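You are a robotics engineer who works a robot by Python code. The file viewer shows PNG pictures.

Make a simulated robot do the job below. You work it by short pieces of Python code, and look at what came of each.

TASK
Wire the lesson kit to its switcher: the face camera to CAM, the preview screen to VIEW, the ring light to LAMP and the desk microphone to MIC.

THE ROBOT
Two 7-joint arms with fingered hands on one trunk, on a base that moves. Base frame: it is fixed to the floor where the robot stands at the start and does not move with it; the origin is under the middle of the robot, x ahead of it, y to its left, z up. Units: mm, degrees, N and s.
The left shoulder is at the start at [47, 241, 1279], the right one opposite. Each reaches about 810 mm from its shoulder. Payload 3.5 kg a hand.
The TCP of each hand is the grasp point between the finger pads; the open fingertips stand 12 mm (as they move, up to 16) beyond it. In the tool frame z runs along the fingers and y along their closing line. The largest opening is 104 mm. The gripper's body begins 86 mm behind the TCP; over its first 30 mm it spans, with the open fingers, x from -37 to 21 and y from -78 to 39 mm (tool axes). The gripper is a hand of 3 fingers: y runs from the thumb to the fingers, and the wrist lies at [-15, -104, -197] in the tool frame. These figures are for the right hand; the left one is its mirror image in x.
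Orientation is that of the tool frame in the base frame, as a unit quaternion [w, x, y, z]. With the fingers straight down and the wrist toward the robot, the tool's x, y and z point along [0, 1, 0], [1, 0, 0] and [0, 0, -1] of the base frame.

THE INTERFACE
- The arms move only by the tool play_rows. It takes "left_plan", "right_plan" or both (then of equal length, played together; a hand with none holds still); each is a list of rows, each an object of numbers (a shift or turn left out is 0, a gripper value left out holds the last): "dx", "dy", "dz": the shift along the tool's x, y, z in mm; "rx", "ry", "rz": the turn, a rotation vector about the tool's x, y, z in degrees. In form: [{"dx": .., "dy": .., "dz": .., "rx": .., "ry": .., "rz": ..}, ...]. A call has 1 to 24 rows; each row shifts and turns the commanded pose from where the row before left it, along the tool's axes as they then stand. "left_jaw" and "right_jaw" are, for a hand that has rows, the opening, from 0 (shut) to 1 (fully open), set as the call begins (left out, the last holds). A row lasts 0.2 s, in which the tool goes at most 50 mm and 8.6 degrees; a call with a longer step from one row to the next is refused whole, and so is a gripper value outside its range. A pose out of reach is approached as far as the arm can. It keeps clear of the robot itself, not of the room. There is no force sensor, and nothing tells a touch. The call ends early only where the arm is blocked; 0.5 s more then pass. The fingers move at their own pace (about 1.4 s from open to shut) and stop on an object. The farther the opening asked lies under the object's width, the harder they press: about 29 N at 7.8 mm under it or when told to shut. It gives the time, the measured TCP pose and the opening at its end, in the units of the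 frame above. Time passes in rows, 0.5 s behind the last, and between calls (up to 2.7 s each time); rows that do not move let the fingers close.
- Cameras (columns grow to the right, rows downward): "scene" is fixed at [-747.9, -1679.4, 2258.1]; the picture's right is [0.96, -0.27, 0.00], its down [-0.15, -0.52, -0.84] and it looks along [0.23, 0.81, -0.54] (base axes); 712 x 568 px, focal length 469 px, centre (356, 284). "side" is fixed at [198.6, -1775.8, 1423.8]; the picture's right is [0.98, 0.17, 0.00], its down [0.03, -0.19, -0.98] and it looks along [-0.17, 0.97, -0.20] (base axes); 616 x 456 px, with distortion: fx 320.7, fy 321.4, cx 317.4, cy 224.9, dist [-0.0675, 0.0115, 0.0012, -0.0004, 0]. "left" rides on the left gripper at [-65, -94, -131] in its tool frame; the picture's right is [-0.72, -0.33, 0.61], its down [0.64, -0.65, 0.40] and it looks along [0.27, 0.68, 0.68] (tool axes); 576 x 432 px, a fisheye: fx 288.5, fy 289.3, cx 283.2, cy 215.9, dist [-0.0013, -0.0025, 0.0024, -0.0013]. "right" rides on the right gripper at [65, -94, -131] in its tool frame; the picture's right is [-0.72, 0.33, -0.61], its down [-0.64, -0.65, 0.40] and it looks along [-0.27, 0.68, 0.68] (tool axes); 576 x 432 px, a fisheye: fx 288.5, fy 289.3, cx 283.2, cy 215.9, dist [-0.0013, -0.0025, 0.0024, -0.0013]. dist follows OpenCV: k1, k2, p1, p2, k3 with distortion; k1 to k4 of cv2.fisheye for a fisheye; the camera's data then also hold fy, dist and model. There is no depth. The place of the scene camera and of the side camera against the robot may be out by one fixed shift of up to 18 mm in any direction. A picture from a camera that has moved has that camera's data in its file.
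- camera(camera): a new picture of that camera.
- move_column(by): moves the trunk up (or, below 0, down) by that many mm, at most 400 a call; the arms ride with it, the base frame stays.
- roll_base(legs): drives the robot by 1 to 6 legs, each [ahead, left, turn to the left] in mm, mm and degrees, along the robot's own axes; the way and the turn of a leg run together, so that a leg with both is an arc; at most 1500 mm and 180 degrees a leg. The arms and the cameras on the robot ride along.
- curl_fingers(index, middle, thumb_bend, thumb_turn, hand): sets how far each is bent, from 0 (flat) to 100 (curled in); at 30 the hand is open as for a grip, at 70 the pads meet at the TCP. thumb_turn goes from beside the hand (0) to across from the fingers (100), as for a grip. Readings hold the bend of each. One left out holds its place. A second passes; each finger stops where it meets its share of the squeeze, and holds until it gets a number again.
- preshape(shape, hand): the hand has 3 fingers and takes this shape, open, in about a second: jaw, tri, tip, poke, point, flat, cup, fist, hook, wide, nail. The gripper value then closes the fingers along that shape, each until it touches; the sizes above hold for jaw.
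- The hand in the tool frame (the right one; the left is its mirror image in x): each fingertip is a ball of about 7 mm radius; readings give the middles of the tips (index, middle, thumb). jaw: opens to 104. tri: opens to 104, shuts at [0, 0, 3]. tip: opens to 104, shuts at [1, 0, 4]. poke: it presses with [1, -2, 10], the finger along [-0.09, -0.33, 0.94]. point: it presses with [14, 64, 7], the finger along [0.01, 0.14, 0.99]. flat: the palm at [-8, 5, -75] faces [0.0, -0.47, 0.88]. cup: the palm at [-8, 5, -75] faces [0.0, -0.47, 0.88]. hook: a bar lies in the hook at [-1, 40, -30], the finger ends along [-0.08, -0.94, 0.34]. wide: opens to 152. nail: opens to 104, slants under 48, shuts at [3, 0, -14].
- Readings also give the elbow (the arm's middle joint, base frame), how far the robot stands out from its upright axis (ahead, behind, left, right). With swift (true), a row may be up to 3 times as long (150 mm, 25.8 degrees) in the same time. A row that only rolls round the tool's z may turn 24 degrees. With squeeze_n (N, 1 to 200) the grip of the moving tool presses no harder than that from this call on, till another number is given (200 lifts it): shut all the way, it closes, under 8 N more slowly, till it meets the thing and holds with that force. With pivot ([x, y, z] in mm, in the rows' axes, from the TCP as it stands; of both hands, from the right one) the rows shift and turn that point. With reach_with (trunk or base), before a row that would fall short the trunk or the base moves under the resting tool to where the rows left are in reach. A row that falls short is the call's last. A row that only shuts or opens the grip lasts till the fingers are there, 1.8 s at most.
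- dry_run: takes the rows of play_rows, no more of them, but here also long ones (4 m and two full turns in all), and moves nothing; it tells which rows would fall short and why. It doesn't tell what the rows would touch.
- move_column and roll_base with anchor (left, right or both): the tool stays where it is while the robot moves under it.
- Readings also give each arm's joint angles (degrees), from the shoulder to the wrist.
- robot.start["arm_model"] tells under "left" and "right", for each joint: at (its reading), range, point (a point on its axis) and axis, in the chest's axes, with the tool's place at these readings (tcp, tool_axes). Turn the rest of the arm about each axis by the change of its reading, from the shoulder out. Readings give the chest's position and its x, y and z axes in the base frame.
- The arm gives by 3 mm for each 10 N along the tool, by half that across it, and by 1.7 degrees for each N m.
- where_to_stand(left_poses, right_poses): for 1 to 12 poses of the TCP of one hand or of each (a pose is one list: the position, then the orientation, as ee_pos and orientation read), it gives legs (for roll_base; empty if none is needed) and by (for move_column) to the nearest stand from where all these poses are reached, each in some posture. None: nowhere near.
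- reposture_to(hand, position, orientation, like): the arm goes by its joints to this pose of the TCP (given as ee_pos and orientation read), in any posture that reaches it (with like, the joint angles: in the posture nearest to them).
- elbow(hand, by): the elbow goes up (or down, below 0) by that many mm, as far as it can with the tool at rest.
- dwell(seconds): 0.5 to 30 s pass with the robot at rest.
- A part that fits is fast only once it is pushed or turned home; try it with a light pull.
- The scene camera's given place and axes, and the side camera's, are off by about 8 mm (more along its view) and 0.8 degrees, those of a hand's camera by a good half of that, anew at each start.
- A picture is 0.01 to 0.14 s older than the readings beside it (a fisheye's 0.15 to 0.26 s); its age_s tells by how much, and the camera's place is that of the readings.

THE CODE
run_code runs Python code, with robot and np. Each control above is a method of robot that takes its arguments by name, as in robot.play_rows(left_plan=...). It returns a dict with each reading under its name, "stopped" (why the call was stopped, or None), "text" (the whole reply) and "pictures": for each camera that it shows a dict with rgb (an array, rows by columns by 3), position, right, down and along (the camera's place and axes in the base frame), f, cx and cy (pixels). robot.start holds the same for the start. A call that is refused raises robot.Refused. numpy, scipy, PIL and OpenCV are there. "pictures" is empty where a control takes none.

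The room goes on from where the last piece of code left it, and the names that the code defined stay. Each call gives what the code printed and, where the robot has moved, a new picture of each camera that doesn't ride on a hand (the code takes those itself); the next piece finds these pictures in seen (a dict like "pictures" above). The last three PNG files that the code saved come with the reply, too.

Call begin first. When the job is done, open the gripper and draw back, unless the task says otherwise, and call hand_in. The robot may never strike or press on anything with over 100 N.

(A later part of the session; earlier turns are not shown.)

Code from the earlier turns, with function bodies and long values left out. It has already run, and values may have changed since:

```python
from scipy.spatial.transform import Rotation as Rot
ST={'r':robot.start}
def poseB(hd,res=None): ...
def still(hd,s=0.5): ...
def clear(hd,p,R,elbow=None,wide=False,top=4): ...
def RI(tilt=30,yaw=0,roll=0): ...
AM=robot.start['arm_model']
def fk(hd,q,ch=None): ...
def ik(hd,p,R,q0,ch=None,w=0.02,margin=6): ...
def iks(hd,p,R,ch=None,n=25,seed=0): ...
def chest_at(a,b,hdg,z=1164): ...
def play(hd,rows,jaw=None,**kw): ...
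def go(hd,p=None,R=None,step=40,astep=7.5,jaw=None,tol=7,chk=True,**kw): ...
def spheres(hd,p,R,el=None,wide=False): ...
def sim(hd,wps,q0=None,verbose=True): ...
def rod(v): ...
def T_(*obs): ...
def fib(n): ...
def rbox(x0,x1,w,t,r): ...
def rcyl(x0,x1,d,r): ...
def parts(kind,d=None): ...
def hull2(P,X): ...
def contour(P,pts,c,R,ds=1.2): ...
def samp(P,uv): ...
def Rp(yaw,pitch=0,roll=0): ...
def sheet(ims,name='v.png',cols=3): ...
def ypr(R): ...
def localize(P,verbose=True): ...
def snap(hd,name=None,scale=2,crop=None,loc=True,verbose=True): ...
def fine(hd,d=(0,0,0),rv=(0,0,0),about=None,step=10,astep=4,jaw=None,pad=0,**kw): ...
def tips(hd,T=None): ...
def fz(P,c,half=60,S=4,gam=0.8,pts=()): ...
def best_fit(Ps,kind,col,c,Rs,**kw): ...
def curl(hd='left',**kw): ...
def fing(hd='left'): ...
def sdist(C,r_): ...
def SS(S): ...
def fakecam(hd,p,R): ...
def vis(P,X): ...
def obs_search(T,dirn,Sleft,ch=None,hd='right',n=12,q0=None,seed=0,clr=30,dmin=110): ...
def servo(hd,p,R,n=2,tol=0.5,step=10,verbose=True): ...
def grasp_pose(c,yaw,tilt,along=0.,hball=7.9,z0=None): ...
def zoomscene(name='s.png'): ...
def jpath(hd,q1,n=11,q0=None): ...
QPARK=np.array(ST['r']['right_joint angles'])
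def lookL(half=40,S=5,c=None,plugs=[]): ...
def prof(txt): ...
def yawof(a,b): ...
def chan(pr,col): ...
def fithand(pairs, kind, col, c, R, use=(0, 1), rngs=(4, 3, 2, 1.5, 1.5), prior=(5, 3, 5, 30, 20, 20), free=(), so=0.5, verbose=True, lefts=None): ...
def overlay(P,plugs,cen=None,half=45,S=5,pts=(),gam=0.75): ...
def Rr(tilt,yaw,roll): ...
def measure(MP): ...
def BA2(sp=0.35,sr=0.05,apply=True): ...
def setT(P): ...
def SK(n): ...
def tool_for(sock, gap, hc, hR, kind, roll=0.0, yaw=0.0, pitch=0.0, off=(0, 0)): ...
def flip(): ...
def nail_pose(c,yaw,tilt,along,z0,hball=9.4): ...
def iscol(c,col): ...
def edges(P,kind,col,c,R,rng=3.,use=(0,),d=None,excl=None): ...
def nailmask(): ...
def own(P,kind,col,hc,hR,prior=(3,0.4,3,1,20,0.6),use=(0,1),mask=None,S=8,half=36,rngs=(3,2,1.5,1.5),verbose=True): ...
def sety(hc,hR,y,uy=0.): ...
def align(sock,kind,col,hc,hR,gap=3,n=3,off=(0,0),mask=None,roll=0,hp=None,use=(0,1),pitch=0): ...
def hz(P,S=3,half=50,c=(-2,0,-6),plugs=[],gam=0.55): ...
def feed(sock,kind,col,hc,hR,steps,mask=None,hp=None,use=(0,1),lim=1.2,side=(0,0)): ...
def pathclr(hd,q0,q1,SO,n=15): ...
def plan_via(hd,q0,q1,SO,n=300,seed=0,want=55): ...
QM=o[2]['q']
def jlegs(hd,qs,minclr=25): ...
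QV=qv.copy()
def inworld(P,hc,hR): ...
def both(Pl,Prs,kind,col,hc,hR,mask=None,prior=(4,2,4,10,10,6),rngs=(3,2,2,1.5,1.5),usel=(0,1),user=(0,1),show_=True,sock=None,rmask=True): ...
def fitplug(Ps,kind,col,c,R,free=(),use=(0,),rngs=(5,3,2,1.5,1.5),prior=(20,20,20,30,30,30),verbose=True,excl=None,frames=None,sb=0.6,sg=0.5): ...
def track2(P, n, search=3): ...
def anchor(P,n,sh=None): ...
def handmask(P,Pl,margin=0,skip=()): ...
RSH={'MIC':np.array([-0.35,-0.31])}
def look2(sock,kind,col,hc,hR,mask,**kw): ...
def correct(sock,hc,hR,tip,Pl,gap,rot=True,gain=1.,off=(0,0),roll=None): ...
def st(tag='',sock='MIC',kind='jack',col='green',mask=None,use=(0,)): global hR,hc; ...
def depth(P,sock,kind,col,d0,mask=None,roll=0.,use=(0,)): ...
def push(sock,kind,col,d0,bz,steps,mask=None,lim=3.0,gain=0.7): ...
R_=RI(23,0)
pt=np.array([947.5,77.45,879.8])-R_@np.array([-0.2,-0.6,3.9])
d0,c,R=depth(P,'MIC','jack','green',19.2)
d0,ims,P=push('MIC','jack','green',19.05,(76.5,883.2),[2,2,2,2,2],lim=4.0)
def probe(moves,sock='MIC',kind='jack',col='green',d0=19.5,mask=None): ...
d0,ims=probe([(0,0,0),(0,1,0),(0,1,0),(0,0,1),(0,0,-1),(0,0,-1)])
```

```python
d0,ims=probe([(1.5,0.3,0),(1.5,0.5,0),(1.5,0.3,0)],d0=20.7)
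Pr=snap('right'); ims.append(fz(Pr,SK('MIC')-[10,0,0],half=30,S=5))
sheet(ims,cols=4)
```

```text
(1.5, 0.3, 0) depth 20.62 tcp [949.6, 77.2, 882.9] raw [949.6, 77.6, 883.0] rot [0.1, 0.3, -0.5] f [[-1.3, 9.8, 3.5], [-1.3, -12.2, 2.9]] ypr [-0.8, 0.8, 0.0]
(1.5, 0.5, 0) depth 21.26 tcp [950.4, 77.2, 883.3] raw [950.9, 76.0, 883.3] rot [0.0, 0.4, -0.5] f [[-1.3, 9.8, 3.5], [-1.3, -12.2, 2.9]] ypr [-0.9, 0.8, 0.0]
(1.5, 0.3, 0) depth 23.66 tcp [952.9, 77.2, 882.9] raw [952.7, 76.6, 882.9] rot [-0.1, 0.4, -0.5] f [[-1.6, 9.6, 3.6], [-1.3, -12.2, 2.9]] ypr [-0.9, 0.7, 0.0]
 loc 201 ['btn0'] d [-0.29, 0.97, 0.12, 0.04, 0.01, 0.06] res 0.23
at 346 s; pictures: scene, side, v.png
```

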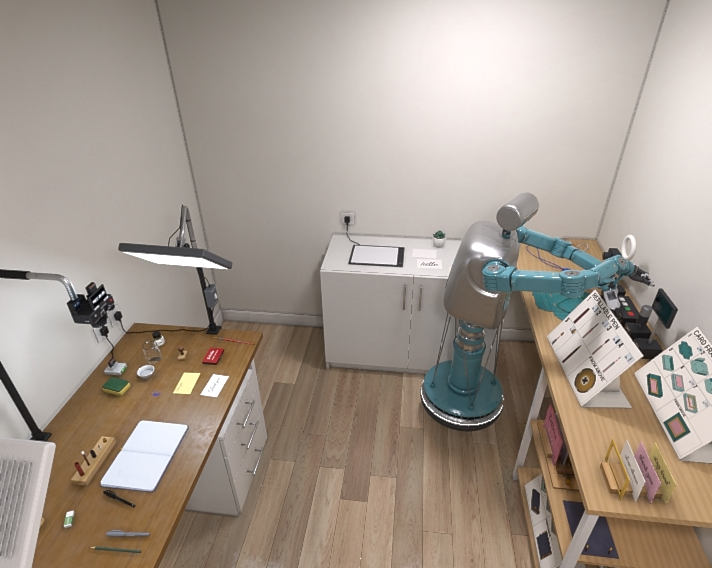

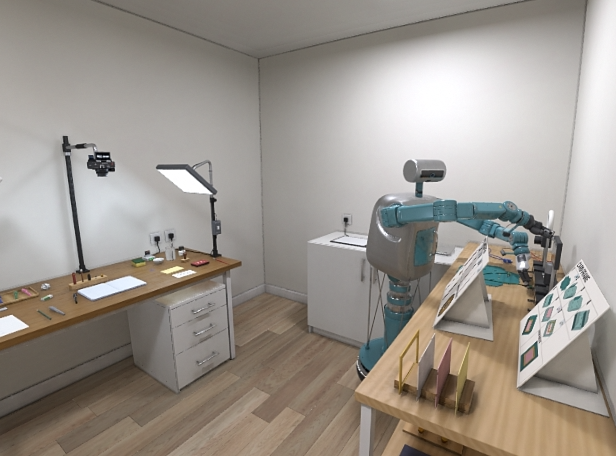

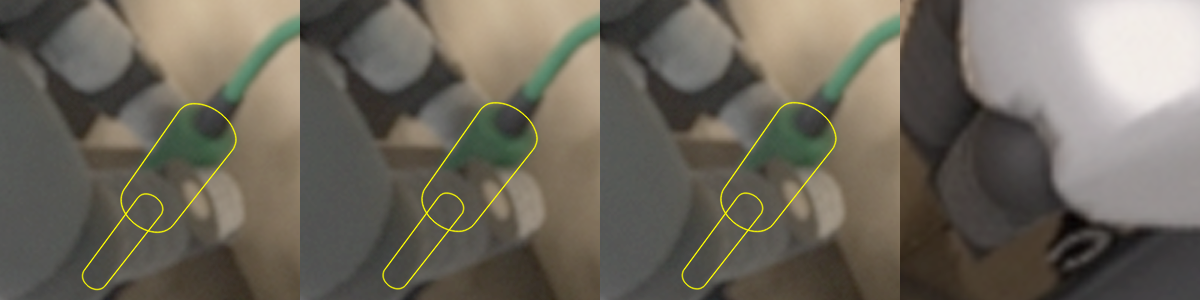

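```python
d0,ims=probe([(1.5,0,0),(1.5,0,0),(1.5,0,0),(1.5,0,0)],d0=24.5)
sheet(ims,cols=4)
```

```text
(1.5, 0, 0) depth 24.49 tcp [954.4, 76.9, 882.3] raw [955.5, 75.9, 882.5] rot [-0.0, 0.3, -0.5] f [[-1.6, 9.6, 3.6], [-1.3, -12.2, 2.9]] ypr [-0.7, 0.7, 0.0]
(1.5, 0, 0) depth 24.52 tcp [955.6, 77.5, 883.6] raw [955.8, 77.6, 883.8] rot [-0.1, 0.3, -0.5] f [[-1.6, 9.6, 3.6], [-1.3, -12.2, 2.9]] ypr [-0.1, 0.1, 0.0]
(1.5, 0, 0) depth 24.69 tcp [957.1, 77.2, 883.1] raw [958.1, 76.6, 882.2] rot [-0.1, 0.4, -0.4] f [[-1.6, 9.6, 3.6], [-1.3, -12.2, 2.9]] ypr [-1.1, 1.1, 0.0]
(1.5, 0, 0) depth 24.96 tcp [958.0, 77.4, 883.3] raw [958.0, 77.0, 883.6] rot [-0.1, 0.4, -0.5] f [[-1.6, 9.6, 3.6], [-1.3, -12.2, 2.9]] ypr [-0.8, 0.8, 0.0]
at 349 s; pictures: scene, side, v.png
```

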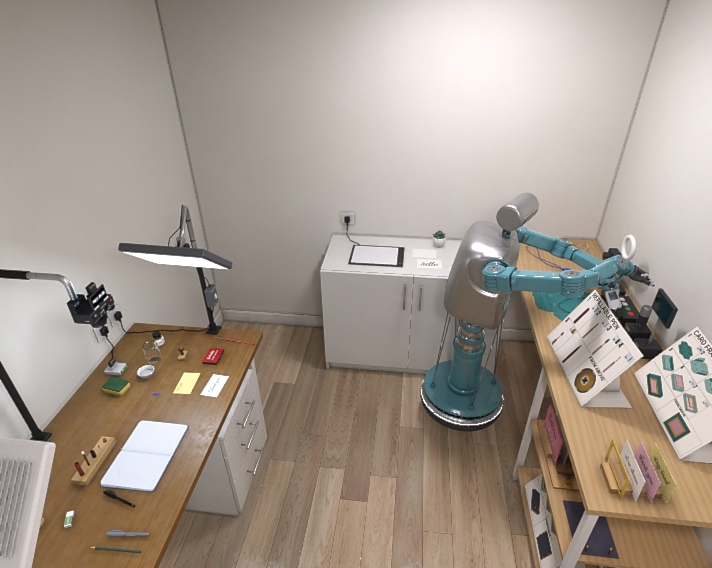

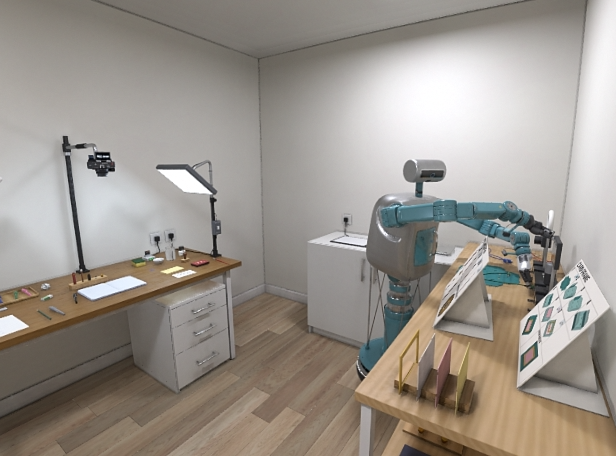

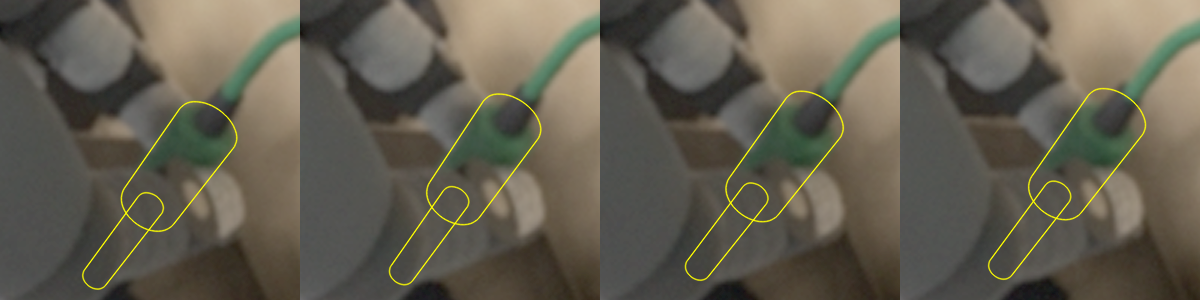

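```python
d0,ims=probe([(1.5,0,0),(1.5,0,0),(1.0,0,0)],d0=29.5)
sheet(ims,cols=4)
```

```text
(1.5, 0, 0) depth 31.57 tcp [959.7, 77.6, 883.3] raw [960.7, 77.7, 883.5] rot [0.0, 0.5, -0.5] f [[-1.6, 9.6, 3.6], [-1.3, -12.2, 2.9]] ypr [-1.8, 1.6, 0.0]
(1.5, 0, 0) depth 32.15 tcp [960.7, 77.2, 882.6] raw [961.0, 77.3, 883.4] rot [0.1, 0.5, -0.5] f [[-1.6, 9.6, 3.6], [-1.3, -12.2, 2.9]] ypr [-0.7, 0.4, 0.0]
(1.0, 0, 0) depth 31.67 tcp [961.1, 76.9, 882.7] raw [960.9, 77.2, 882.5] rot [-0.0, 0.6, -0.5] f [[-1.6, 9.6, 3.6], [-1.3, -12.2, 2.9]] ypr [-0.1, 0.1, 0.0]
at 350 s; pictures: scene, side, v.png
```

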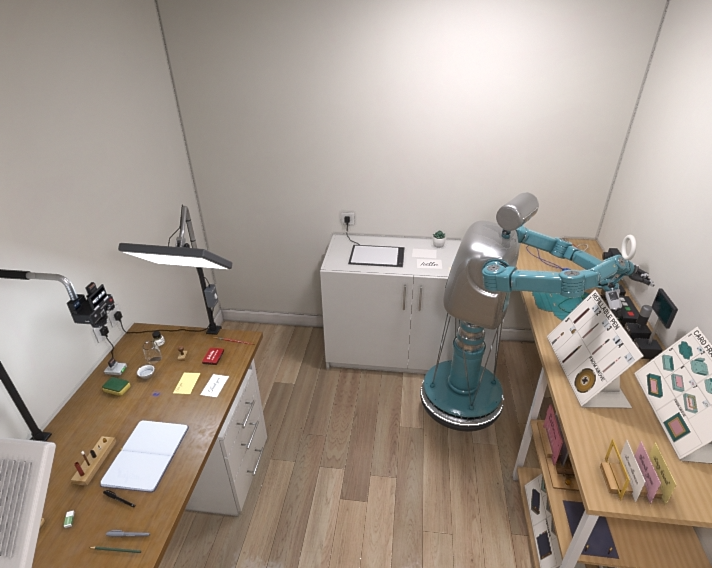

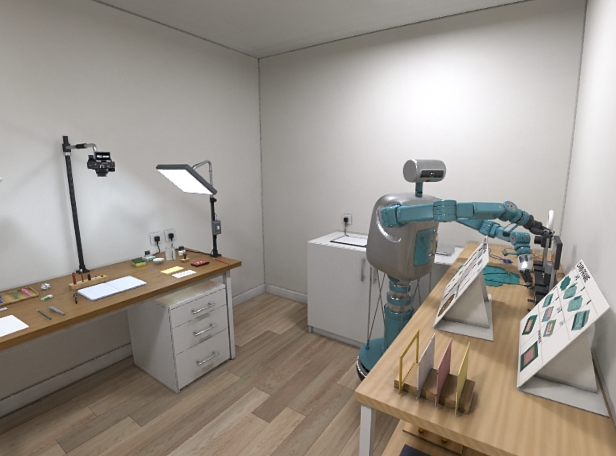

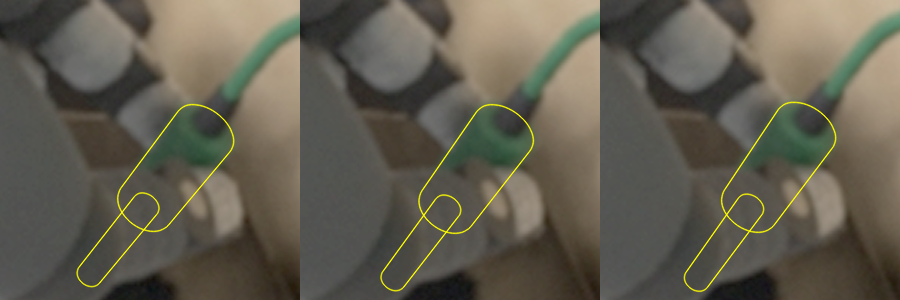

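```python
d0,ims=probe([(1.2,0,0),(0,0,0)],d0=31.5)
sheet(ims,cols=4)
```

```text
(1.2, 0, 0) depth 31.86 tcp [961.2, 77.0, 882.8] raw [961.4, 76.3, 882.6] rot [0.1, 0.5, -0.5] f [[-1.6, 9.6, 3.6], [-2.0, -12.2, 3.3]] ypr [-0.4, 0.4, 0.0]
(0, 0, 0) depth 32.9 tcp [961.9, 76.9, 883.0] raw [962.0, 76.1, 882.7] rot [0.1, 0.5, -0.6] f [[-1.6, 9.6, 3.6], [-2.5, -12.0, 2.8]] ypr [-0.1, -0.0, -0.0]
at 351 s; pictures: scene, side, v.png
```

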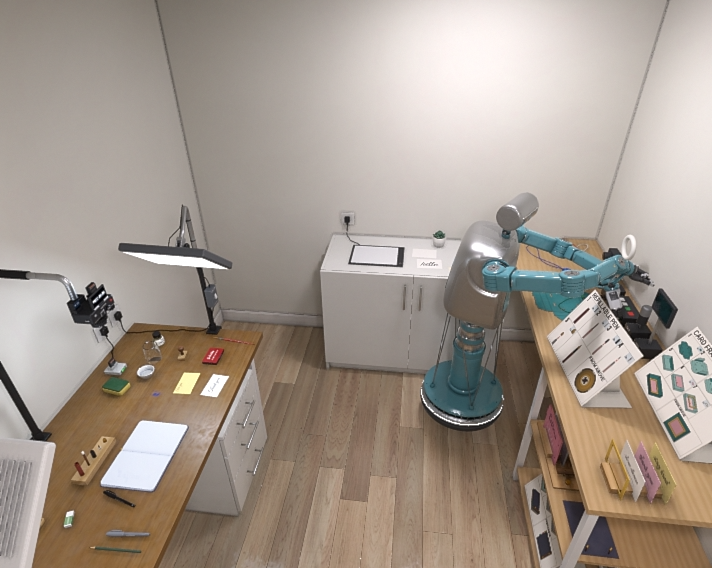

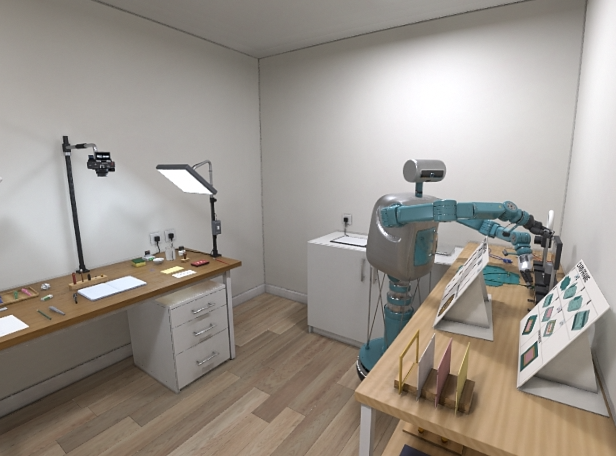

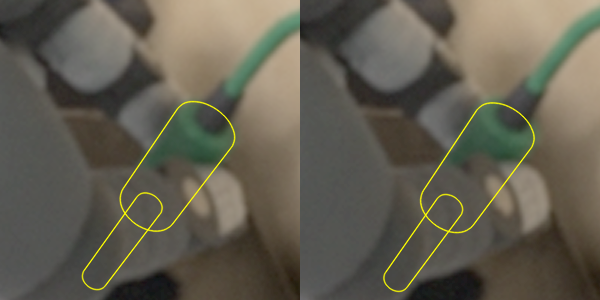

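```python
d0,ims=probe([(-3,-0.8,0),(-3,-0.8,0),(-2,-0.5,0),(-2,-0.5,0),(-1.5,0,0)],d0=31.)
sheet(ims,cols=3)
```

```text
(-3, -0.8, 0) depth 32.15 tcp [961.9, 76.8, 883.0] raw [961.6, 76.0, 882.7] rot [-0.0, 0.3, -0.5] f [[-1.6, 9.6, 3.6], [-2.5, -12.0, 2.8]] ypr [0.5, -0.9, 0.0]
(-3, -0.8, 0) depth 31.2 tcp [960.8, 76.8, 883.0] raw [961.0, 76.0, 882.5] rot [-0.0, 0.2, -0.3] f [[-1.6, 9.6, 3.6], [-2.4, -11.8, 4.0]] ypr [0.0, -0.0, 0.0]
(-2, -0.5, 0) depth 31.73 tcp [960.6, 76.7, 882.9] raw [961.4, 75.9, 883.8] rot [0.1, 0.1, -0.2] f [[-1.6, 9.6, 3.6], [-2.4, -11.8, 4.0]] ypr [-0.3, 0.2, 0.0]
(-2, -0.5, 0) depth 31.62 tcp [960.3, 76.8, 882.8] raw [961.1, 76.0, 883.7] rot [0.1, 0.0, -0.2] f [[-1.6, 9.6, 3.6], [-0.6, -11.9, 2.3]] ypr [-0.3, 0.3, 0.0]
(-1.5, 0, 0) depth 31.04 tcp [959.4, 77.4, 883.1] raw [960.4, 77.6, 883.4] rot [-0.0, -0.0, -0.2] f [[-1.6, 9.6, 3.6], [-0.5, -11.8, 2.5]] ypr [-0.1, 0.1, 0.0]
at 355 s; pictures: scene, side, v.png
```

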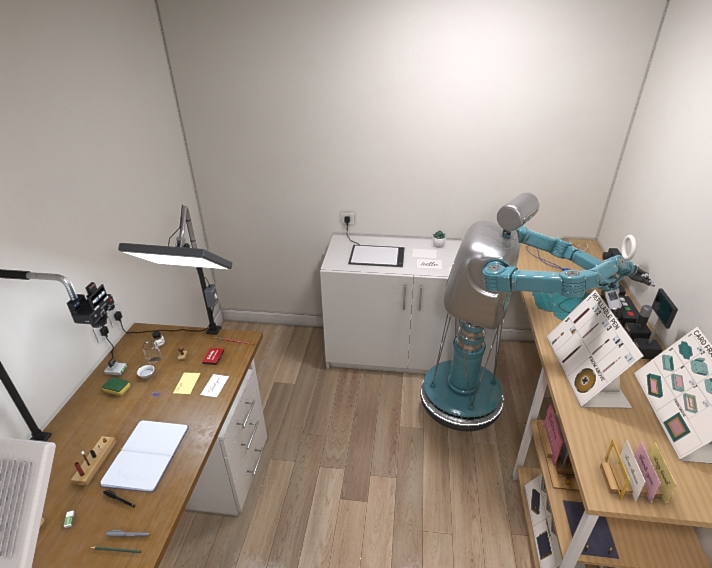

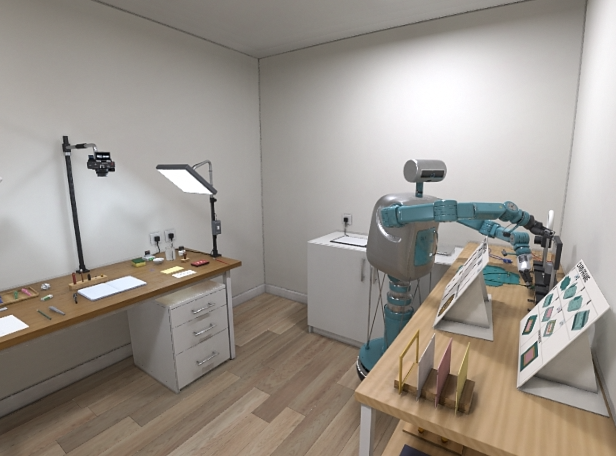

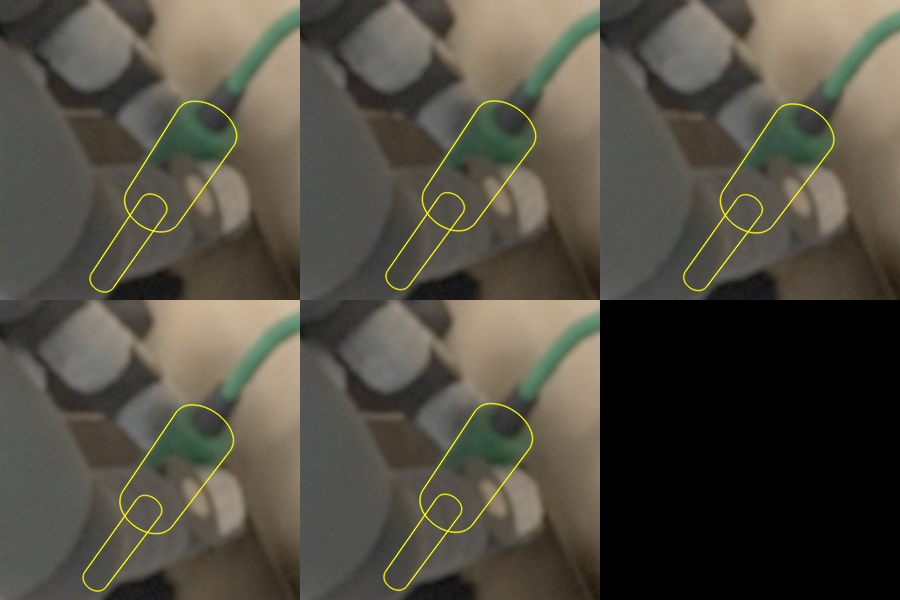

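```python
d0,ims=probe([(-1.5,-0.3,0),(-1.5,-0.3,0),(3,0.6,0),(3,0.6,0),(2,0.4,0),(-5,-1,0)],d0=31.)
play('left',[{}],jaw=0.25); still('left')
P=snap('left'); d0,c,R=depth(P,'MIC','jack','green',31.); print(d0,P['T'][0])
fine('left',[-25,0,45],step=10,pad=2)
Pl=snap('left','l.png'); Pr=snap('right')
d0,c,R=depth(Pl,'MIC','jack','green',31.); print(d0)
ims+=[overlay(Pl,[('jack',c,R)],half=30,S=5),fz(Pl,c,half=30,S=5),fz(Pr,c,half=30,S=5)]
sheet(ims,cols=3)
```

```text
(-1.5, -0.3, 0) depth 31.24 tcp [958.9, 77.6, 883.0] raw [959.8, 77.7, 883.4] rot [0.0, -0.1, -0.1] f [[-1.6, 9.6, 3.6], [-0.8, -12.5, 1.7]] ypr [-0.7, 0.7, 0.0]
(-1.5, -0.3, 0) depth 32.53 tcp [959.3, 77.3, 882.4] raw [959.7, 76.9, 881.6] rot [0.1, -0.2, 0.0] f [[-1.6, 9.6, 3.6], [-0.8, -12.5, 1.7]] ypr [-0.7, 0.5, 0.0]
(3, 0.6, 0) depth 32.12 tcp [959.5, 77.2, 882.4] raw [960.2, 76.7, 881.5] rot [0.1, -0.0, -0.1] f [[-1.6, 9.6, 3.6], [-0.8, -12.5, 1.7]] ypr [-0.4, 0.3, 0.0]
(3, 0.6, 0) depth 31.25 tcp [959.8, 77.2, 882.6] raw [960.7, 76.4, 883.7] rot [0.2, 0.2, -0.2] f [[-1.6, 9.6, 3.6], [-1.1, -11.8, 1.8]] ypr [-0.5, 0.5, 0.0]
(2, 0.4, 0) depth 31.12 tcp [960.2, 76.8, 882.9] raw [959.9, 77.4, 882.9] rot [0.2, 0.2, -0.1] f [[-1.6, 9.6, 3.6], [-2.4, -12.7, 3.0]] ypr [-0.5, 0.3, 0.0]
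(-5, -1, 0) depth 31.56 tcp [959.6, 77.1, 882.8] raw [959.1, 77.5, 882.2] rot [0.1, -0.2, -0.1] f [[-1.6, 9.6, 3.6], [-1.3, -12.8, 3.0]] ypr [0.2, -0.2, 0.0]
 loc 222 ['VIEW'] d [0.11, 0.31, -0.18, 0.01, 0.0, 0.01] res 0.02
33.04152435113747 [958.   78.2 883.2]
 loc 223 ['wVIEW', 'CAM', 'VIEW'] d [0.25, -0.51, 0.15, -0.01, -0.02, -0.02] res 0.07
 loc 224 ['wMIC', 'btn0'] d [-0.93, 1.16, -0.07, 0.06, 0.03, 0.03] res 0.13
32.835436599133686
at 364 s; pictures: scene, side, l.png, v.png
```

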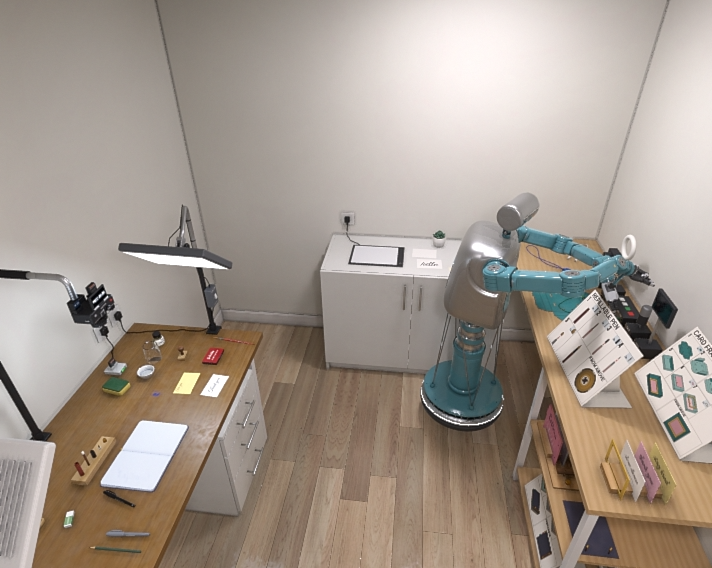

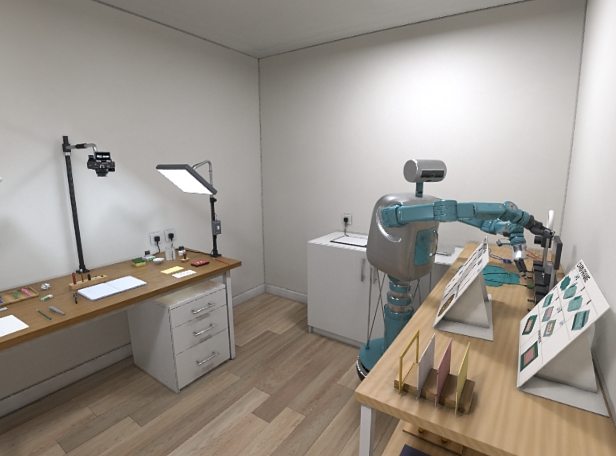

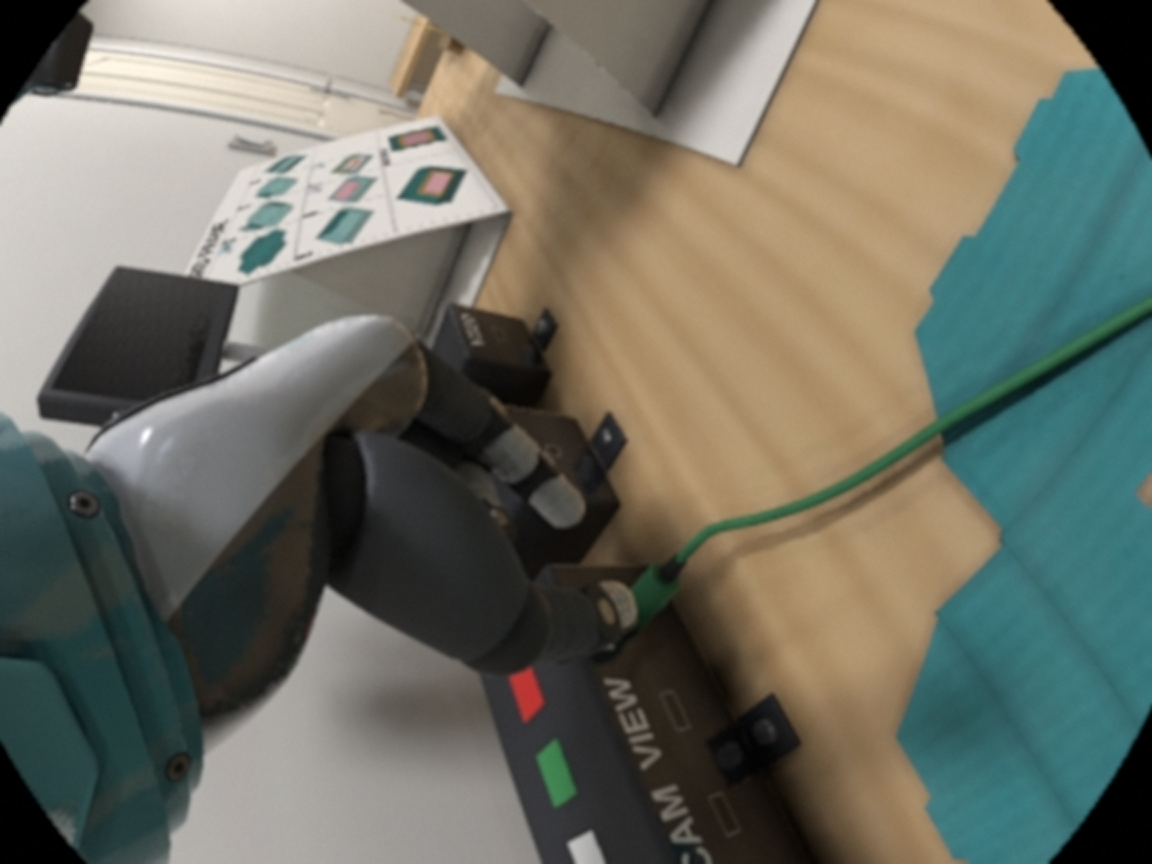

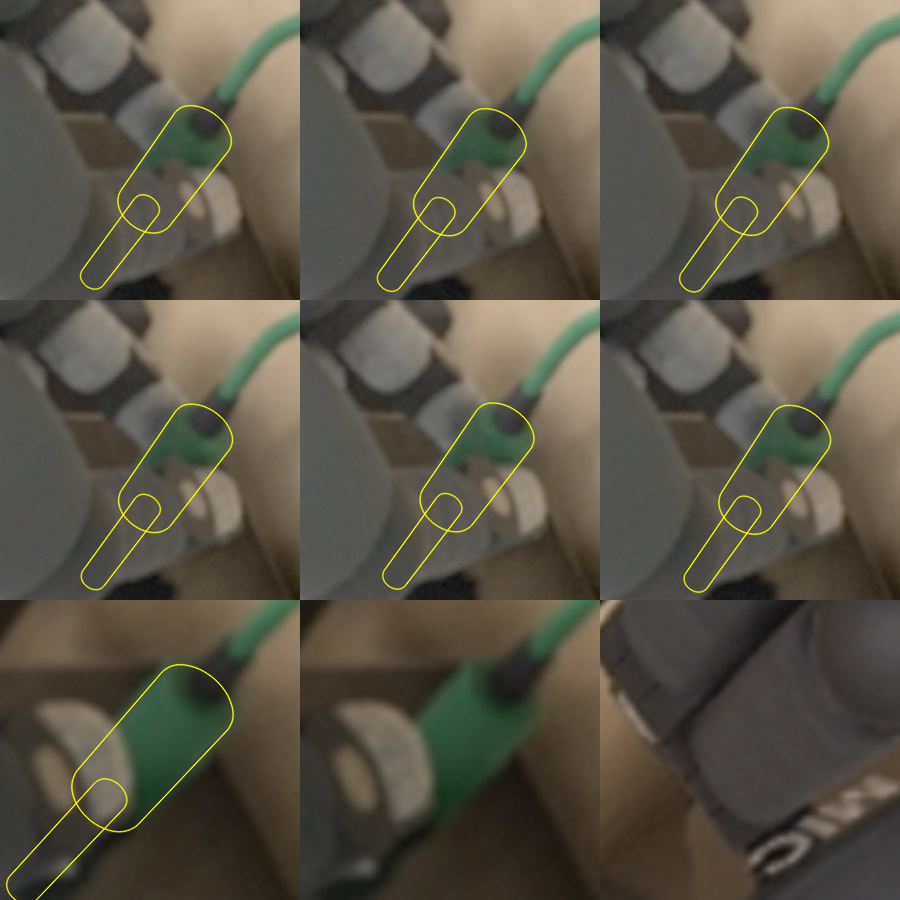

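```python
print(sim('left',[([860,130,975],RI(23,0))]))
go('left',[860,130,975],RI(23,0),step=25); still('left')
Pl=snap('left','l.png'); Pr=snap('right')
anchor(Pr,'MIC',RSH['MIC'])
c,R,d=fitplug([Pl,Pr],'jack','green',SK('MIC')+[-13,0,0],np.eye(3),prior=(3,0.4,0.4,2,1.5,1.5),free=('L',))
sheet([overlay(Pl,[('jack',c,R)],half=30,S=7),fz(Pl,c,half=30,S=7),overlay(Pr,[('jack',c,R)],half=30,S=7),fz(Pr,c,half=30,S=7)],cols=2)
```

```text
[860. 130. 975.] err 0.0 q [ 82.  38. -68. 111.  65. -65. -13.] el [ 739.  500. 1093.] worst [('sw', (95, 11)), ('table', (107, 11))] end [('table', (130, 11)), ('sw', (138, 11))] armgap 86
[ 82.   37.6 -67.8 111.3  65.3 -65.4 -12.7]
 loc 225 ['wCAM', 'LAMP', 'CAM', 'VIEW', 'btn1', 'btn2'] d [0.25, 0.12, -0.15, 0.02, -0.01, 0.02] res 0.06
 loc 226 ['wVIEW', 'wMIC', 'btn0', 'btn1'] d [-0.8, 1.11, -0.16, 0.05, 0.03, 0.03] res 0.09
jack green c [962.99, 77.84, 880.13] ypr [0.6, -0.2, 0.0] n [8, 56] med px 0.12 sd [0.28, 0.14, 0.34, 0.01, 1.34, 0.69] {'L': 27.6} bias [0.2, 0.3]
at 366 s; pictures: scene, side, l.png, v.png
```

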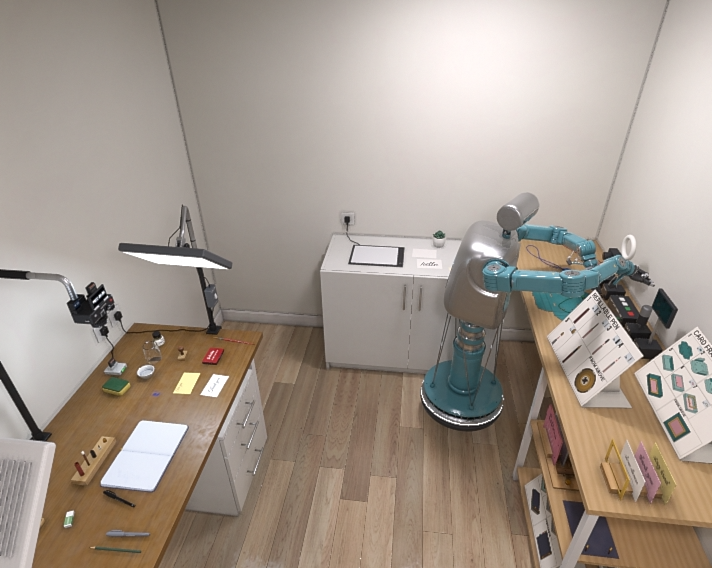

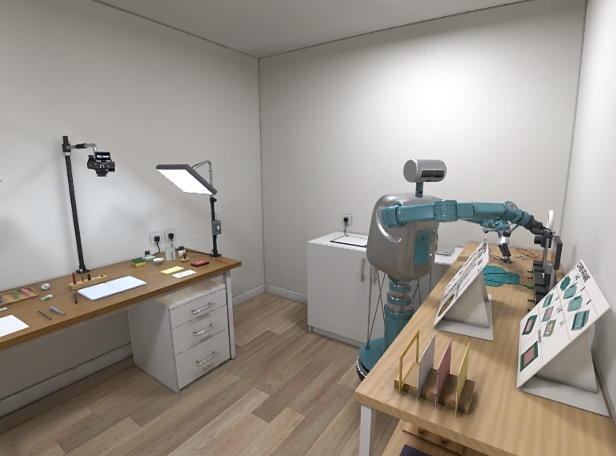

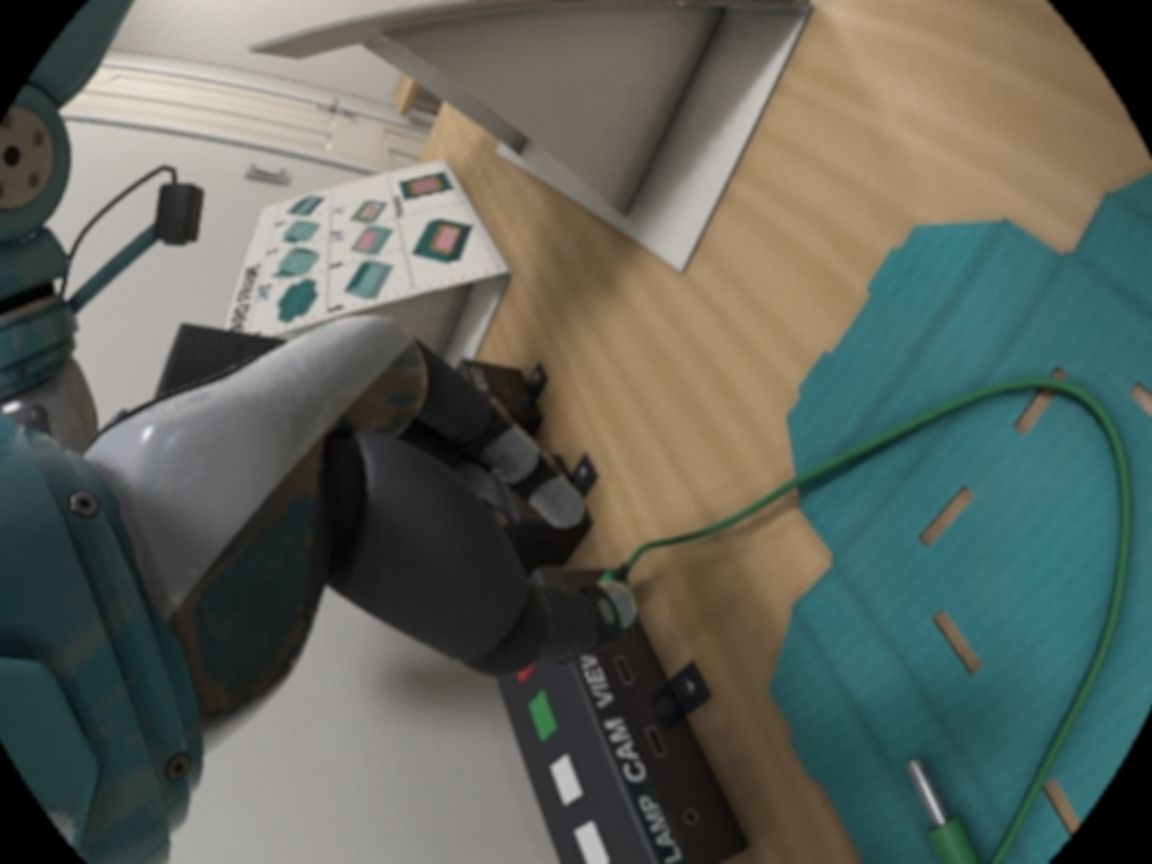

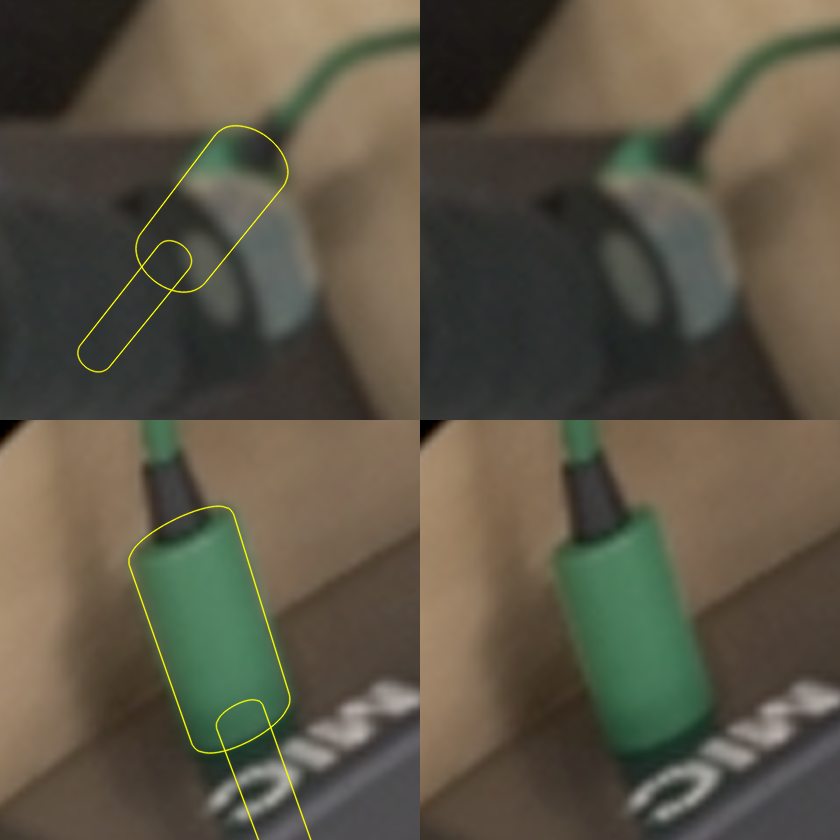

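```python
print(AM['left']['range'])
for base in [(326,186,-13.7),(335,150,-25),(335,120,-25),(335,90,-25),(335,60,-25),(335,30,-25),(335,60,-35)]:
    ch=chest_at(*base)
    for s in ['MOUT','VIDEO']:
        out=[]
        for tilt in (23,):
            p=SK(s)+[-14,0,3]; sol=iks('left',p,RI(tilt,0),ch,n=8)
            if sol: out.append((round(sol[0][0]),sol[0][1].round().tolist(),sol[0][2].round().tolist(),clear('left',p,RI(tilt,0),sol[0][2],top=2)))
        print(base,s,out)
```

```text
[[-66.0, 170.0], [-23.0, 147.0], [-147.0, 147.0], [2.0, 144.0], [-164.0, 164.0], [-115.0, 115.0], [-172.0, 172.0]]
(326, 186, -13.7) MOUT [(25, [92.0, 2.0, -97.0, 50.0, -90.0, 37.0, 144.0], [745.0, 311.0, 1120.0], [('micbox', (11, 11)), ('sw', (30, 9))])]
(326, 186, -13.7) VIDEO []
(335, 150, -25) MOUT [(46, [63.0, 23.0, -48.0, 82.0, 49.0, -64.0, -32.0], [767.0, 322.0, 1006.0], [('micbox', (11, 11)), ('sw', (30, 9))])]
(335, 150, -25) VIDEO [(25, [74.0, 4.0, -55.0, 55.0, -132.0, 56.0, 147.0], [760.0, 215.0, 1044.0], [('scrbox', (11, 11)), ('board1_3', (30, 0))])]
(335, 120, -25) MOUT [(51, [61.0, 28.0, -47.0, 87.0, 52.0, -64.0, -32.0], [767.0, 321.0, 1005.0], [('micbox', (11, 11)), ('sw', (30, 9))])]
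(335, 120, -25) VIDEO [(35, [74.0, 12.0, -61.0, 65.0, 53.0, -56.0, -28.0], [775.0, 223.0, 1045.0], [('scrbox', (11, 11)), ('board1_3', (30, 0))])]
(335, 90, -25) MOUT [(50, [59.0, 33.0, -45.0, 92.0, 54.0, -65.0, -33.0], [763.0, 318.0, 1004.0], [('micbox', (11, 11)), ('sw', (30, 9))])]
(335, 90, -25) VIDEO [(40, [70.0, 17.0, -56.0, 72.0, 51.0, -59.0, -29.0], [775.0, 221.0, 1030.0], [('scrbox', (11, 11)), ('board1_3', (30, 0))])]
(335, 60, -25) MOUT [(49, [55.0, 36.0, -40.0, 95.0, 55.0, -66.0, -35.0], [753.0, 311.0, 997.0], [('micbox', (11, 11)), ('sw', (30, 9))])]
(335, 60, -25) VIDEO [(42, [63.0, 19.0, -47.0, 79.0, 47.0, -65.0, -33.0], [764.0, 210.0, 1004.0], [('scrbox', (11, 11)), ('board1_3', (30, 0))])]
(335, 30, -25) MOUT [(46, [53.0, 42.0, -40.0, 98.0, 59.0, -64.0, -36.0], [748.0, 310.0, 1004.0], [('micbox', (11, 11)), ('sw', (30, 9))])]
(335, 30, -25) VIDEO [(47, [62.0, 24.0, -47.0, 84.0, 49.0, -65.0, -32.0], [766.0, 210.0, 1003.0], [('scrbox', (11, 11)), ('board1_3', (30, 0))])]
(335, 60, -35) MOUT [(38, [41.0, 51.0, -29.0, 106.0, 57.0, -64.0, -30.0], [771.0, 322.0, 1003.0], [('micbox', (11, 11)), ('sw', (30, 9))])]
(335, 60, -35) VIDEO [(48, [55.0, 34.0, -40.0, 92.0, 47.0, -67.0, -26.0], [790.0, 220.0, 995.0], [('scrbox', (11, 11)), ('board1_3', (30, 0))])]
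at 366 s; pictures: none, as the robot has not moved
```

```python
print(QV,QPARK,QM)
def leftS(sock,ch,gap,q0=(61,28,-47,87,52,-64,-32),tilt=23,dz=18):
    p=SK(sock)+[-gap,0,dz]; q,e=ik('left',p,RI(tilt,0),q0,ch); el=fk('left',q,ch)[2][3]
    return spheres('left',p,RI(tilt,0),el)+spheres('left',p+[25,0,-10],RI(tilt,0),el),q,e
import time
for base,z in [((335,120,-25),1164),((335,150,-20),1164),((335,120,-25),1230)]:
    ch=chest_at(*base,z); SL,q,e=leftS('MOUT',ch,42); print(base,z,q.round(),round(e,1)); t0=time.time()
    o=obs_search(SK('MOUT')+[-5,0,0],[-0.15,-0.5,0.85],SL,ch=ch,n=5,q0=QM,clr=55); print(time.time()-t0)
```

```text
[117.1  25.2 -82.2 103.5  63.6 -34.8  14.4] [108.5  42.5 -80.2 133.   69.4 -44.1  41.7] [ 114.2   13.8 -102.2   74.1   58.6  -29.1  -28.6]
(335, 120, -25) 1164 [ 60.  29. -47.  95.  50. -68. -26.] 0.0
383 q [106.   7. -84.  73.  92. -29. -98.] tcp [ 975.    4. 1158.] z [0.98, 0.07, -0.18] el [ 573. -264. 1199.] clr 51 gap 35 v [-118.  -92.  276.] D 313 vis 32
574 q [113.  13. -86.  80.  62. -34. -46.] tcp [ 972.  -79. 1202.] z [0.92, -0.28, -0.27] el [ 551. -291. 1233.] clr 52 gap 116 v [-157. -114.  309.] D 366 vis 29
592 q [117.  15. -91.  81.  62. -32. -37.] tcp [ 971. -100. 1202.] z [0.9, -0.33, -0.3] el [ 542. -297. 1249.] clr 52 gap 131 v [-162. -124.  310.] D 371 vis 28
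1.4899115562438965
(335, 150, -20) 1164 [ 65.  17. -51.  84.  48. -67. -29.] 0.0
433 q [111.  14. -91.  79.  76. -27. -74.] tcp [ 992.   12. 1157.] z [0.98, -0.06, -0.18] el [ 586. -245. 1221.] clr 50 gap 33 v [-115.  -67.  276.] D 307 vis 22
506 q [113.  10. -92.  79.  57. -35. -51.] tcp [ 998.   12. 1161.] z [0.95, -0.24, -0.18] el [ 594. -224. 1230.] clr 51 gap 33 v [-124.  -41.  281.] D 310 vis 20
558 q [115.  22. -90.  88.  63. -33. -50.] tcp [ 969.  -41. 1198.] z [0.95, -0.22, -0.21] el [ 560. -279. 1239.] clr 52 gap 86 v [-154.  -93.  307.] D 355 vis 29
1.1230754852294922
(335, 120, -25) 1230 [ 54.  27. -50.  85.  48. -58. -31.] 0.0
558 q [102.   9. -88.  77.  66. -27. -56.] tcp [ 968.  -34. 1193.] z [0.94, -0.16, -0.31] el [ 552. -270. 1260.] clr 52 gap 84 v [-153.  -89.  307.] D 354 vis 29
576 q [ 111.   11. -100.   79.   55.  -23.  -32.] tcp [ 971.  -67. 1201.] z [0.92, -0.27, -0.29] el [ 541. -276. 1297.] clr 52 gap 108 v [-158. -105.  310.] D 363 vis 29
599 q [111.  14. -99.  77.  65. -20. -32.] tcp [ 970.  -84. 1199.] z [0.88, -0.24, -0.41] el [ 535. -286. 1296.] clr 51 gap 128 v [-162. -113.  311.] D 368 vis 27
1.398592233657837
at 366 s; pictures: none, as the robot has not moved
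```

```python
for base,z in [((326,186,-13.7),1164),((338,170,-25),1164),((338,120,-25),1120),((338,60,-25),1164),((338,120,-35),1164),((338,180,-35),1164)]:
    ch=chest_at(*base,z)
    for s in ['MOUT','VIDEO']:
        SL,q,e=leftS(s,ch,42 if s=='MOUT' else 28); print('==',s,base,z,q.round(),round(e,1))
        if e<1: o=obs_search(SK(s)+[-5,0,0],[-0.15,-0.5,0.85],SL,ch=ch,n=6,clr=50)
```

```text
== MOUT (326, 186, -13.7) 1164 [ 72.   0. -54.  62.  49. -61. -36.] 0.0
290 q [ 113.   20. -105.   58.   80.  -93.   44.] tcp [ 867. -205. 1007.] z [-0.48, -0.15, -0.87] el [ 604. -211. 1220.] clr 49 gap 82 v [-92. -64. 246.] D 270 vis 25
309 q [108.  27. -93.  66.  73. -93.  58.] tcp [ 876. -195. 1010.] z [-0.32, 0.0, -0.95] el [ 590. -239. 1203.] clr 47 gap 96 v [-88. -68. 262.] D 284 vis 28
621 q [ 84.  23. -38.  90.  31. -79. -37.] tcp [ 958. -167. 1175.] z [0.58, -0.6, -0.55] el [ 592. -231. 1105.] clr 47 gap 164 v [-177. -106.  309.] D 371 vis 32
== VIDEO (326, 186, -13.7) 1164 [ 90. -17. -90.  28.  85. -36. -40.] 25.2
== MOUT (338, 170, -25) 1164 [ 64.  21. -50.  88.  46. -68. -25.] 0.0
352 q [109.  10. -94.  62.  64. -81.  45.] tcp [ 898. -203. 1023.] z [-0.16, -0.25, -0.95] el [ 568. -228. 1207.] clr 47 gap 84 v [-116.  -59.  251.] D 283 vis 29
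629 q [ 88.  10. -44.  80.  39. -67. -36.] tcp [ 960. -154. 1178.] z [0.65, -0.47, -0.59] el [ 563. -238. 1123.] clr 46 gap 166 v [-178. -109.  310.] D 373 vis 32
856 q [103.  32. -73. 106.  37. -76.  22.] tcp [ 864. -201. 1159.] z [0.44, -0.56, -0.7] el [ 493. -319. 1187.] clr 46 gap 183 v [-248.  -88.  298.] D 398 vis 31
== VIDEO (338, 170, -25) 1164 [ 74.   1. -53.  55.  45. -59. -30.] 0.0
327 q [107.  14. -91.  41.  76. -85.  50.] tcp [ 868. -295. 1009.] z [-0.23, 0.15, -0.96] el [ 558. -245. 1199.] clr 46 gap 108 v [-86. -74. 271.] D 294 vis 29
629 q [ 89.  15. -44.  76.  38. -65. -50.] tcp [ 962. -230. 1185.] z [0.65, -0.61, -0.46] el [ 550. -258. 1127.] clr 48 gap 127 v [-175.  -70.  309.] D 362 vis 30
886 q [  83.   53.  -55.   97.  120. -103.  123.] tcp [ 651. -172. 1068.] z [0.02, 0.96, -0.28] el [ 389. -370. 1120.] clr 46 gap 204 v [-248. -140.  304.] D 417 vis 29
== MOUT (338, 120, -25) 1120 [ 65.  30. -45. 101.  52. -75. -22.] 0.0
378 q [112.   8. -84.  67.  65. -94.  81.] tcp [ 897. -187. 1030.] z [-0.01, 0.1, -0.99] el [ 581. -273. 1176.] clr 46 gap 115 v [-86. -69. 288.] D 308 vis 30
635 q [ 97.   8. -47.  80.  40. -72. -25.] tcp [ 957. -171. 1173.] z [0.63, -0.45, -0.64] el [ 582. -282. 1113.] clr 47 gap 181 v [-180. -121.  308.] D 377 vis 32
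1064 q [  99.   48.  -64.  117.  115. -101.  121.] tcp [ 623. -151. 1036.] z [-0.23, 0.78, -0.58] el [ 432. -416. 1122.] clr 46 gap 260 v [-281. -158.  308.] D 446 vis 26
== VIDEO (338, 120, -25) 1120 [ 74.  12. -51.  77.  46. -70. -25.] 0.0
412 q [105.  18. -68.  65.  54. -99.  75.] tcp [ 881. -301. 1041.] z [0.04, 0.17, -0.99] el [ 556. -320. 1144.] clr 48 gap 135 v [-88. -81. 305.] D 327 vis 33
424 q [ 103.   17.  -63.   64.   49. -100.   76.] tcp [ 886. -310. 1047.] z [0.08, 0.17, -0.98] el [ 558. -318. 1138.] clr 47 gap 145 v [-83. -91. 311.] D 334 vis 33
612 q [ 99.  12. -49.  78.  42. -68. -47.] tcp [ 966. -228. 1186.] z [0.69, -0.59, -0.43] el [ 571. -301. 1121.] clr 47 gap 125 v [-173.  -79.  307.] D 361 vis 32
== MOUT (338, 60, -25) 1164 [ 55.  40. -44. 104.  55. -67. -27.] 0.0
312 q [ 112.   -5. -102.   56.   76.  -80.   62.] tcp [ 906. -188. 1009.] z [-0.17, -0.11, -0.98] el [ 594. -266. 1222.] clr 47 gap 80 v [-98. -55. 252.] D 276 vis 35
488 q [105.  13. -86.  89. -19. -91.  65.] tcp [ 919. -292. 1273.] z [0.6, -0.78, -0.19] el [ 561. -353. 1190.] clr 48 gap 175 v [-114. -137.  312.] D 360 vis 33
1096 q [ 87.  40. -68. 111.  49.  -9.  16.] tcp [ 845. -148. 1189.] z [0.81, 0.39, -0.44] el [ 456. -451. 1116.] clr 45 gap 186 v [-282. -173.  266.] D 425 vis 11
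== VIDEO (338, 60, -25) 1164 [ 65.  21. -50.  84.  47. -67. -27.] 0.0
458 q [ 95.  16. -65.  69.  49. -93.  38.] tcp [ 874. -335. 1040.] z [-0.14, -0.11, -0.98] el [ 551. -369. 1153.] clr 46 gap 142 v [-140.  -96.  283.] D 330 vis 32
596 q [ 90.   7. -48.  79.  36. -65. -48.] tcp [ 973. -240. 1188.] z [0.73, -0.53, -0.43] el [ 572. -334. 1128.] clr 47 gap 139 v [-166. -103.  308.] D 364 vis 27
848 q [100.  41. -71. 105. 122. -96. 144.] tcp [ 665. -179. 1082.] z [-0.01, 0.89, -0.46] el [ 455. -455. 1174.] clr 47 gap 201 v [-224. -126.  328.] D 416 vis 27
== MOUT (338, 120, -35) 1164 [ 51.  45. -40. 108.  50. -68. -19.] 0.0
843 q [ 93.  11. -63. 103.  52. -40. -69.] tcp [ 863.  -53. 1226.] z [1.0, -0.08, 0.03] el [ 490. -322. 1138.] clr 46 gap 111 v [-241. -127.  304.] D 408 vis 32
987 q [  94.   27.  -66.   99.  110. -104.  119.] tcp [ 638. -132. 1062.] z [-0.22, 0.83, -0.52] el [ 430. -375. 1148.] clr 45 gap 244 v [-256. -152.  326.] D 441 vis 30
1479 q [110.  37. -73. 105.  75. -97.  56.] tcp [ 676. -301. 1112.] z [-0.12, -0.01, -0.99] el [ 377. -397. 1218.] clr 44 gap 322 v [-332. -180.  363.] D 524 vis 32
== VIDEO (338, 120, -35) 1164 [ 63.  26. -47.  86.  44. -68. -21.] 0.0
621 q [ 92.  20. -73.  91. -36. -78.  74.] tcp [ 838. -377. 1283.] z [0.58, -0.81, -0.1] el [ 458. -352. 1132.] clr 48 gap 169 v [-168. -105.  318.] D 375 vis 33
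659 q [ 98.   3. -58.  67.  45. -53. -46.] tcp [ 954. -249. 1192.] z [0.68, -0.59, -0.43] el [ 515. -290. 1166.] clr 47 gap 144 v [-184.  -94.  309.] D 372 vis 25
904 q [ 86.  24. -57. 107.  44. -41. -60.] tcp [ 855. -187. 1215.] z [0.95, -0.33, -0.01] el [ 437. -364. 1107.] clr 46 gap 119 v [-267. -107.  283.] D 404 vis 33
== MOUT (338, 180, -35) 1164 [ 57.  34. -44.  99.  45. -70. -19.] 0.0
557 q [ 95.   9. -67.  68.  47. -51.  40.] tcp [ 942. -181. 1101.] z [0.46, 0.04, -0.89] el [ 499. -252. 1147.] clr 47 gap 145 v [-159.  -86.  300.] D 350 vis 29
1134 q [  78.   44.  -69.  115.  -18. -106.   97.] tcp [ 666. -435. 1118.] z [0.41, -0.75, -0.52] el [ 335. -346. 1085.] clr 47 gap 304 v [-289. -247.  254.] D 457 vis 34
1186 q [ 76.  26. -54. 102.  48. -21.   5.] tcp [ 853. -117. 1183.] z [0.88, 0.16, -0.45] el [ 417. -305. 1066.] clr 43 gap 158 v [-282.  -95.  265.] D 398 vis 1
== VIDEO (338, 180, -35) 1164 [ 69.  16. -50.  72.  42. -64. -22.] 0.0
583 q [ 99.  15. -71.  63.  48. -64.  57.] tcp [ 900. -303. 1090.] z [0.35, 0.02, -0.94] el [ 477. -277. 1168.] clr 47 gap 140 v [-147.  -68.  319.] D 358 vis 33
856 q [ 85.  14. -44.  87.  33. -62. -43.] tcp [ 886. -263. 1198.] z [0.64, -0.66, -0.39] el [ 473. -274. 1105.] clr 46 gap 157 v [-247.  -87.  300.] D 398 vis 31
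1021 q [  91.   41.  -70.  101.   -6. -106.   53.] tcp [ 645. -488. 1157.] z [-0.13, -0.8, -0.58] el [ 359. -348. 1133.] clr 46 gap 270 v [-285. -194.  261.] D 432 vis 34
at 366 s; pictures: none, as the robot has not moved
```

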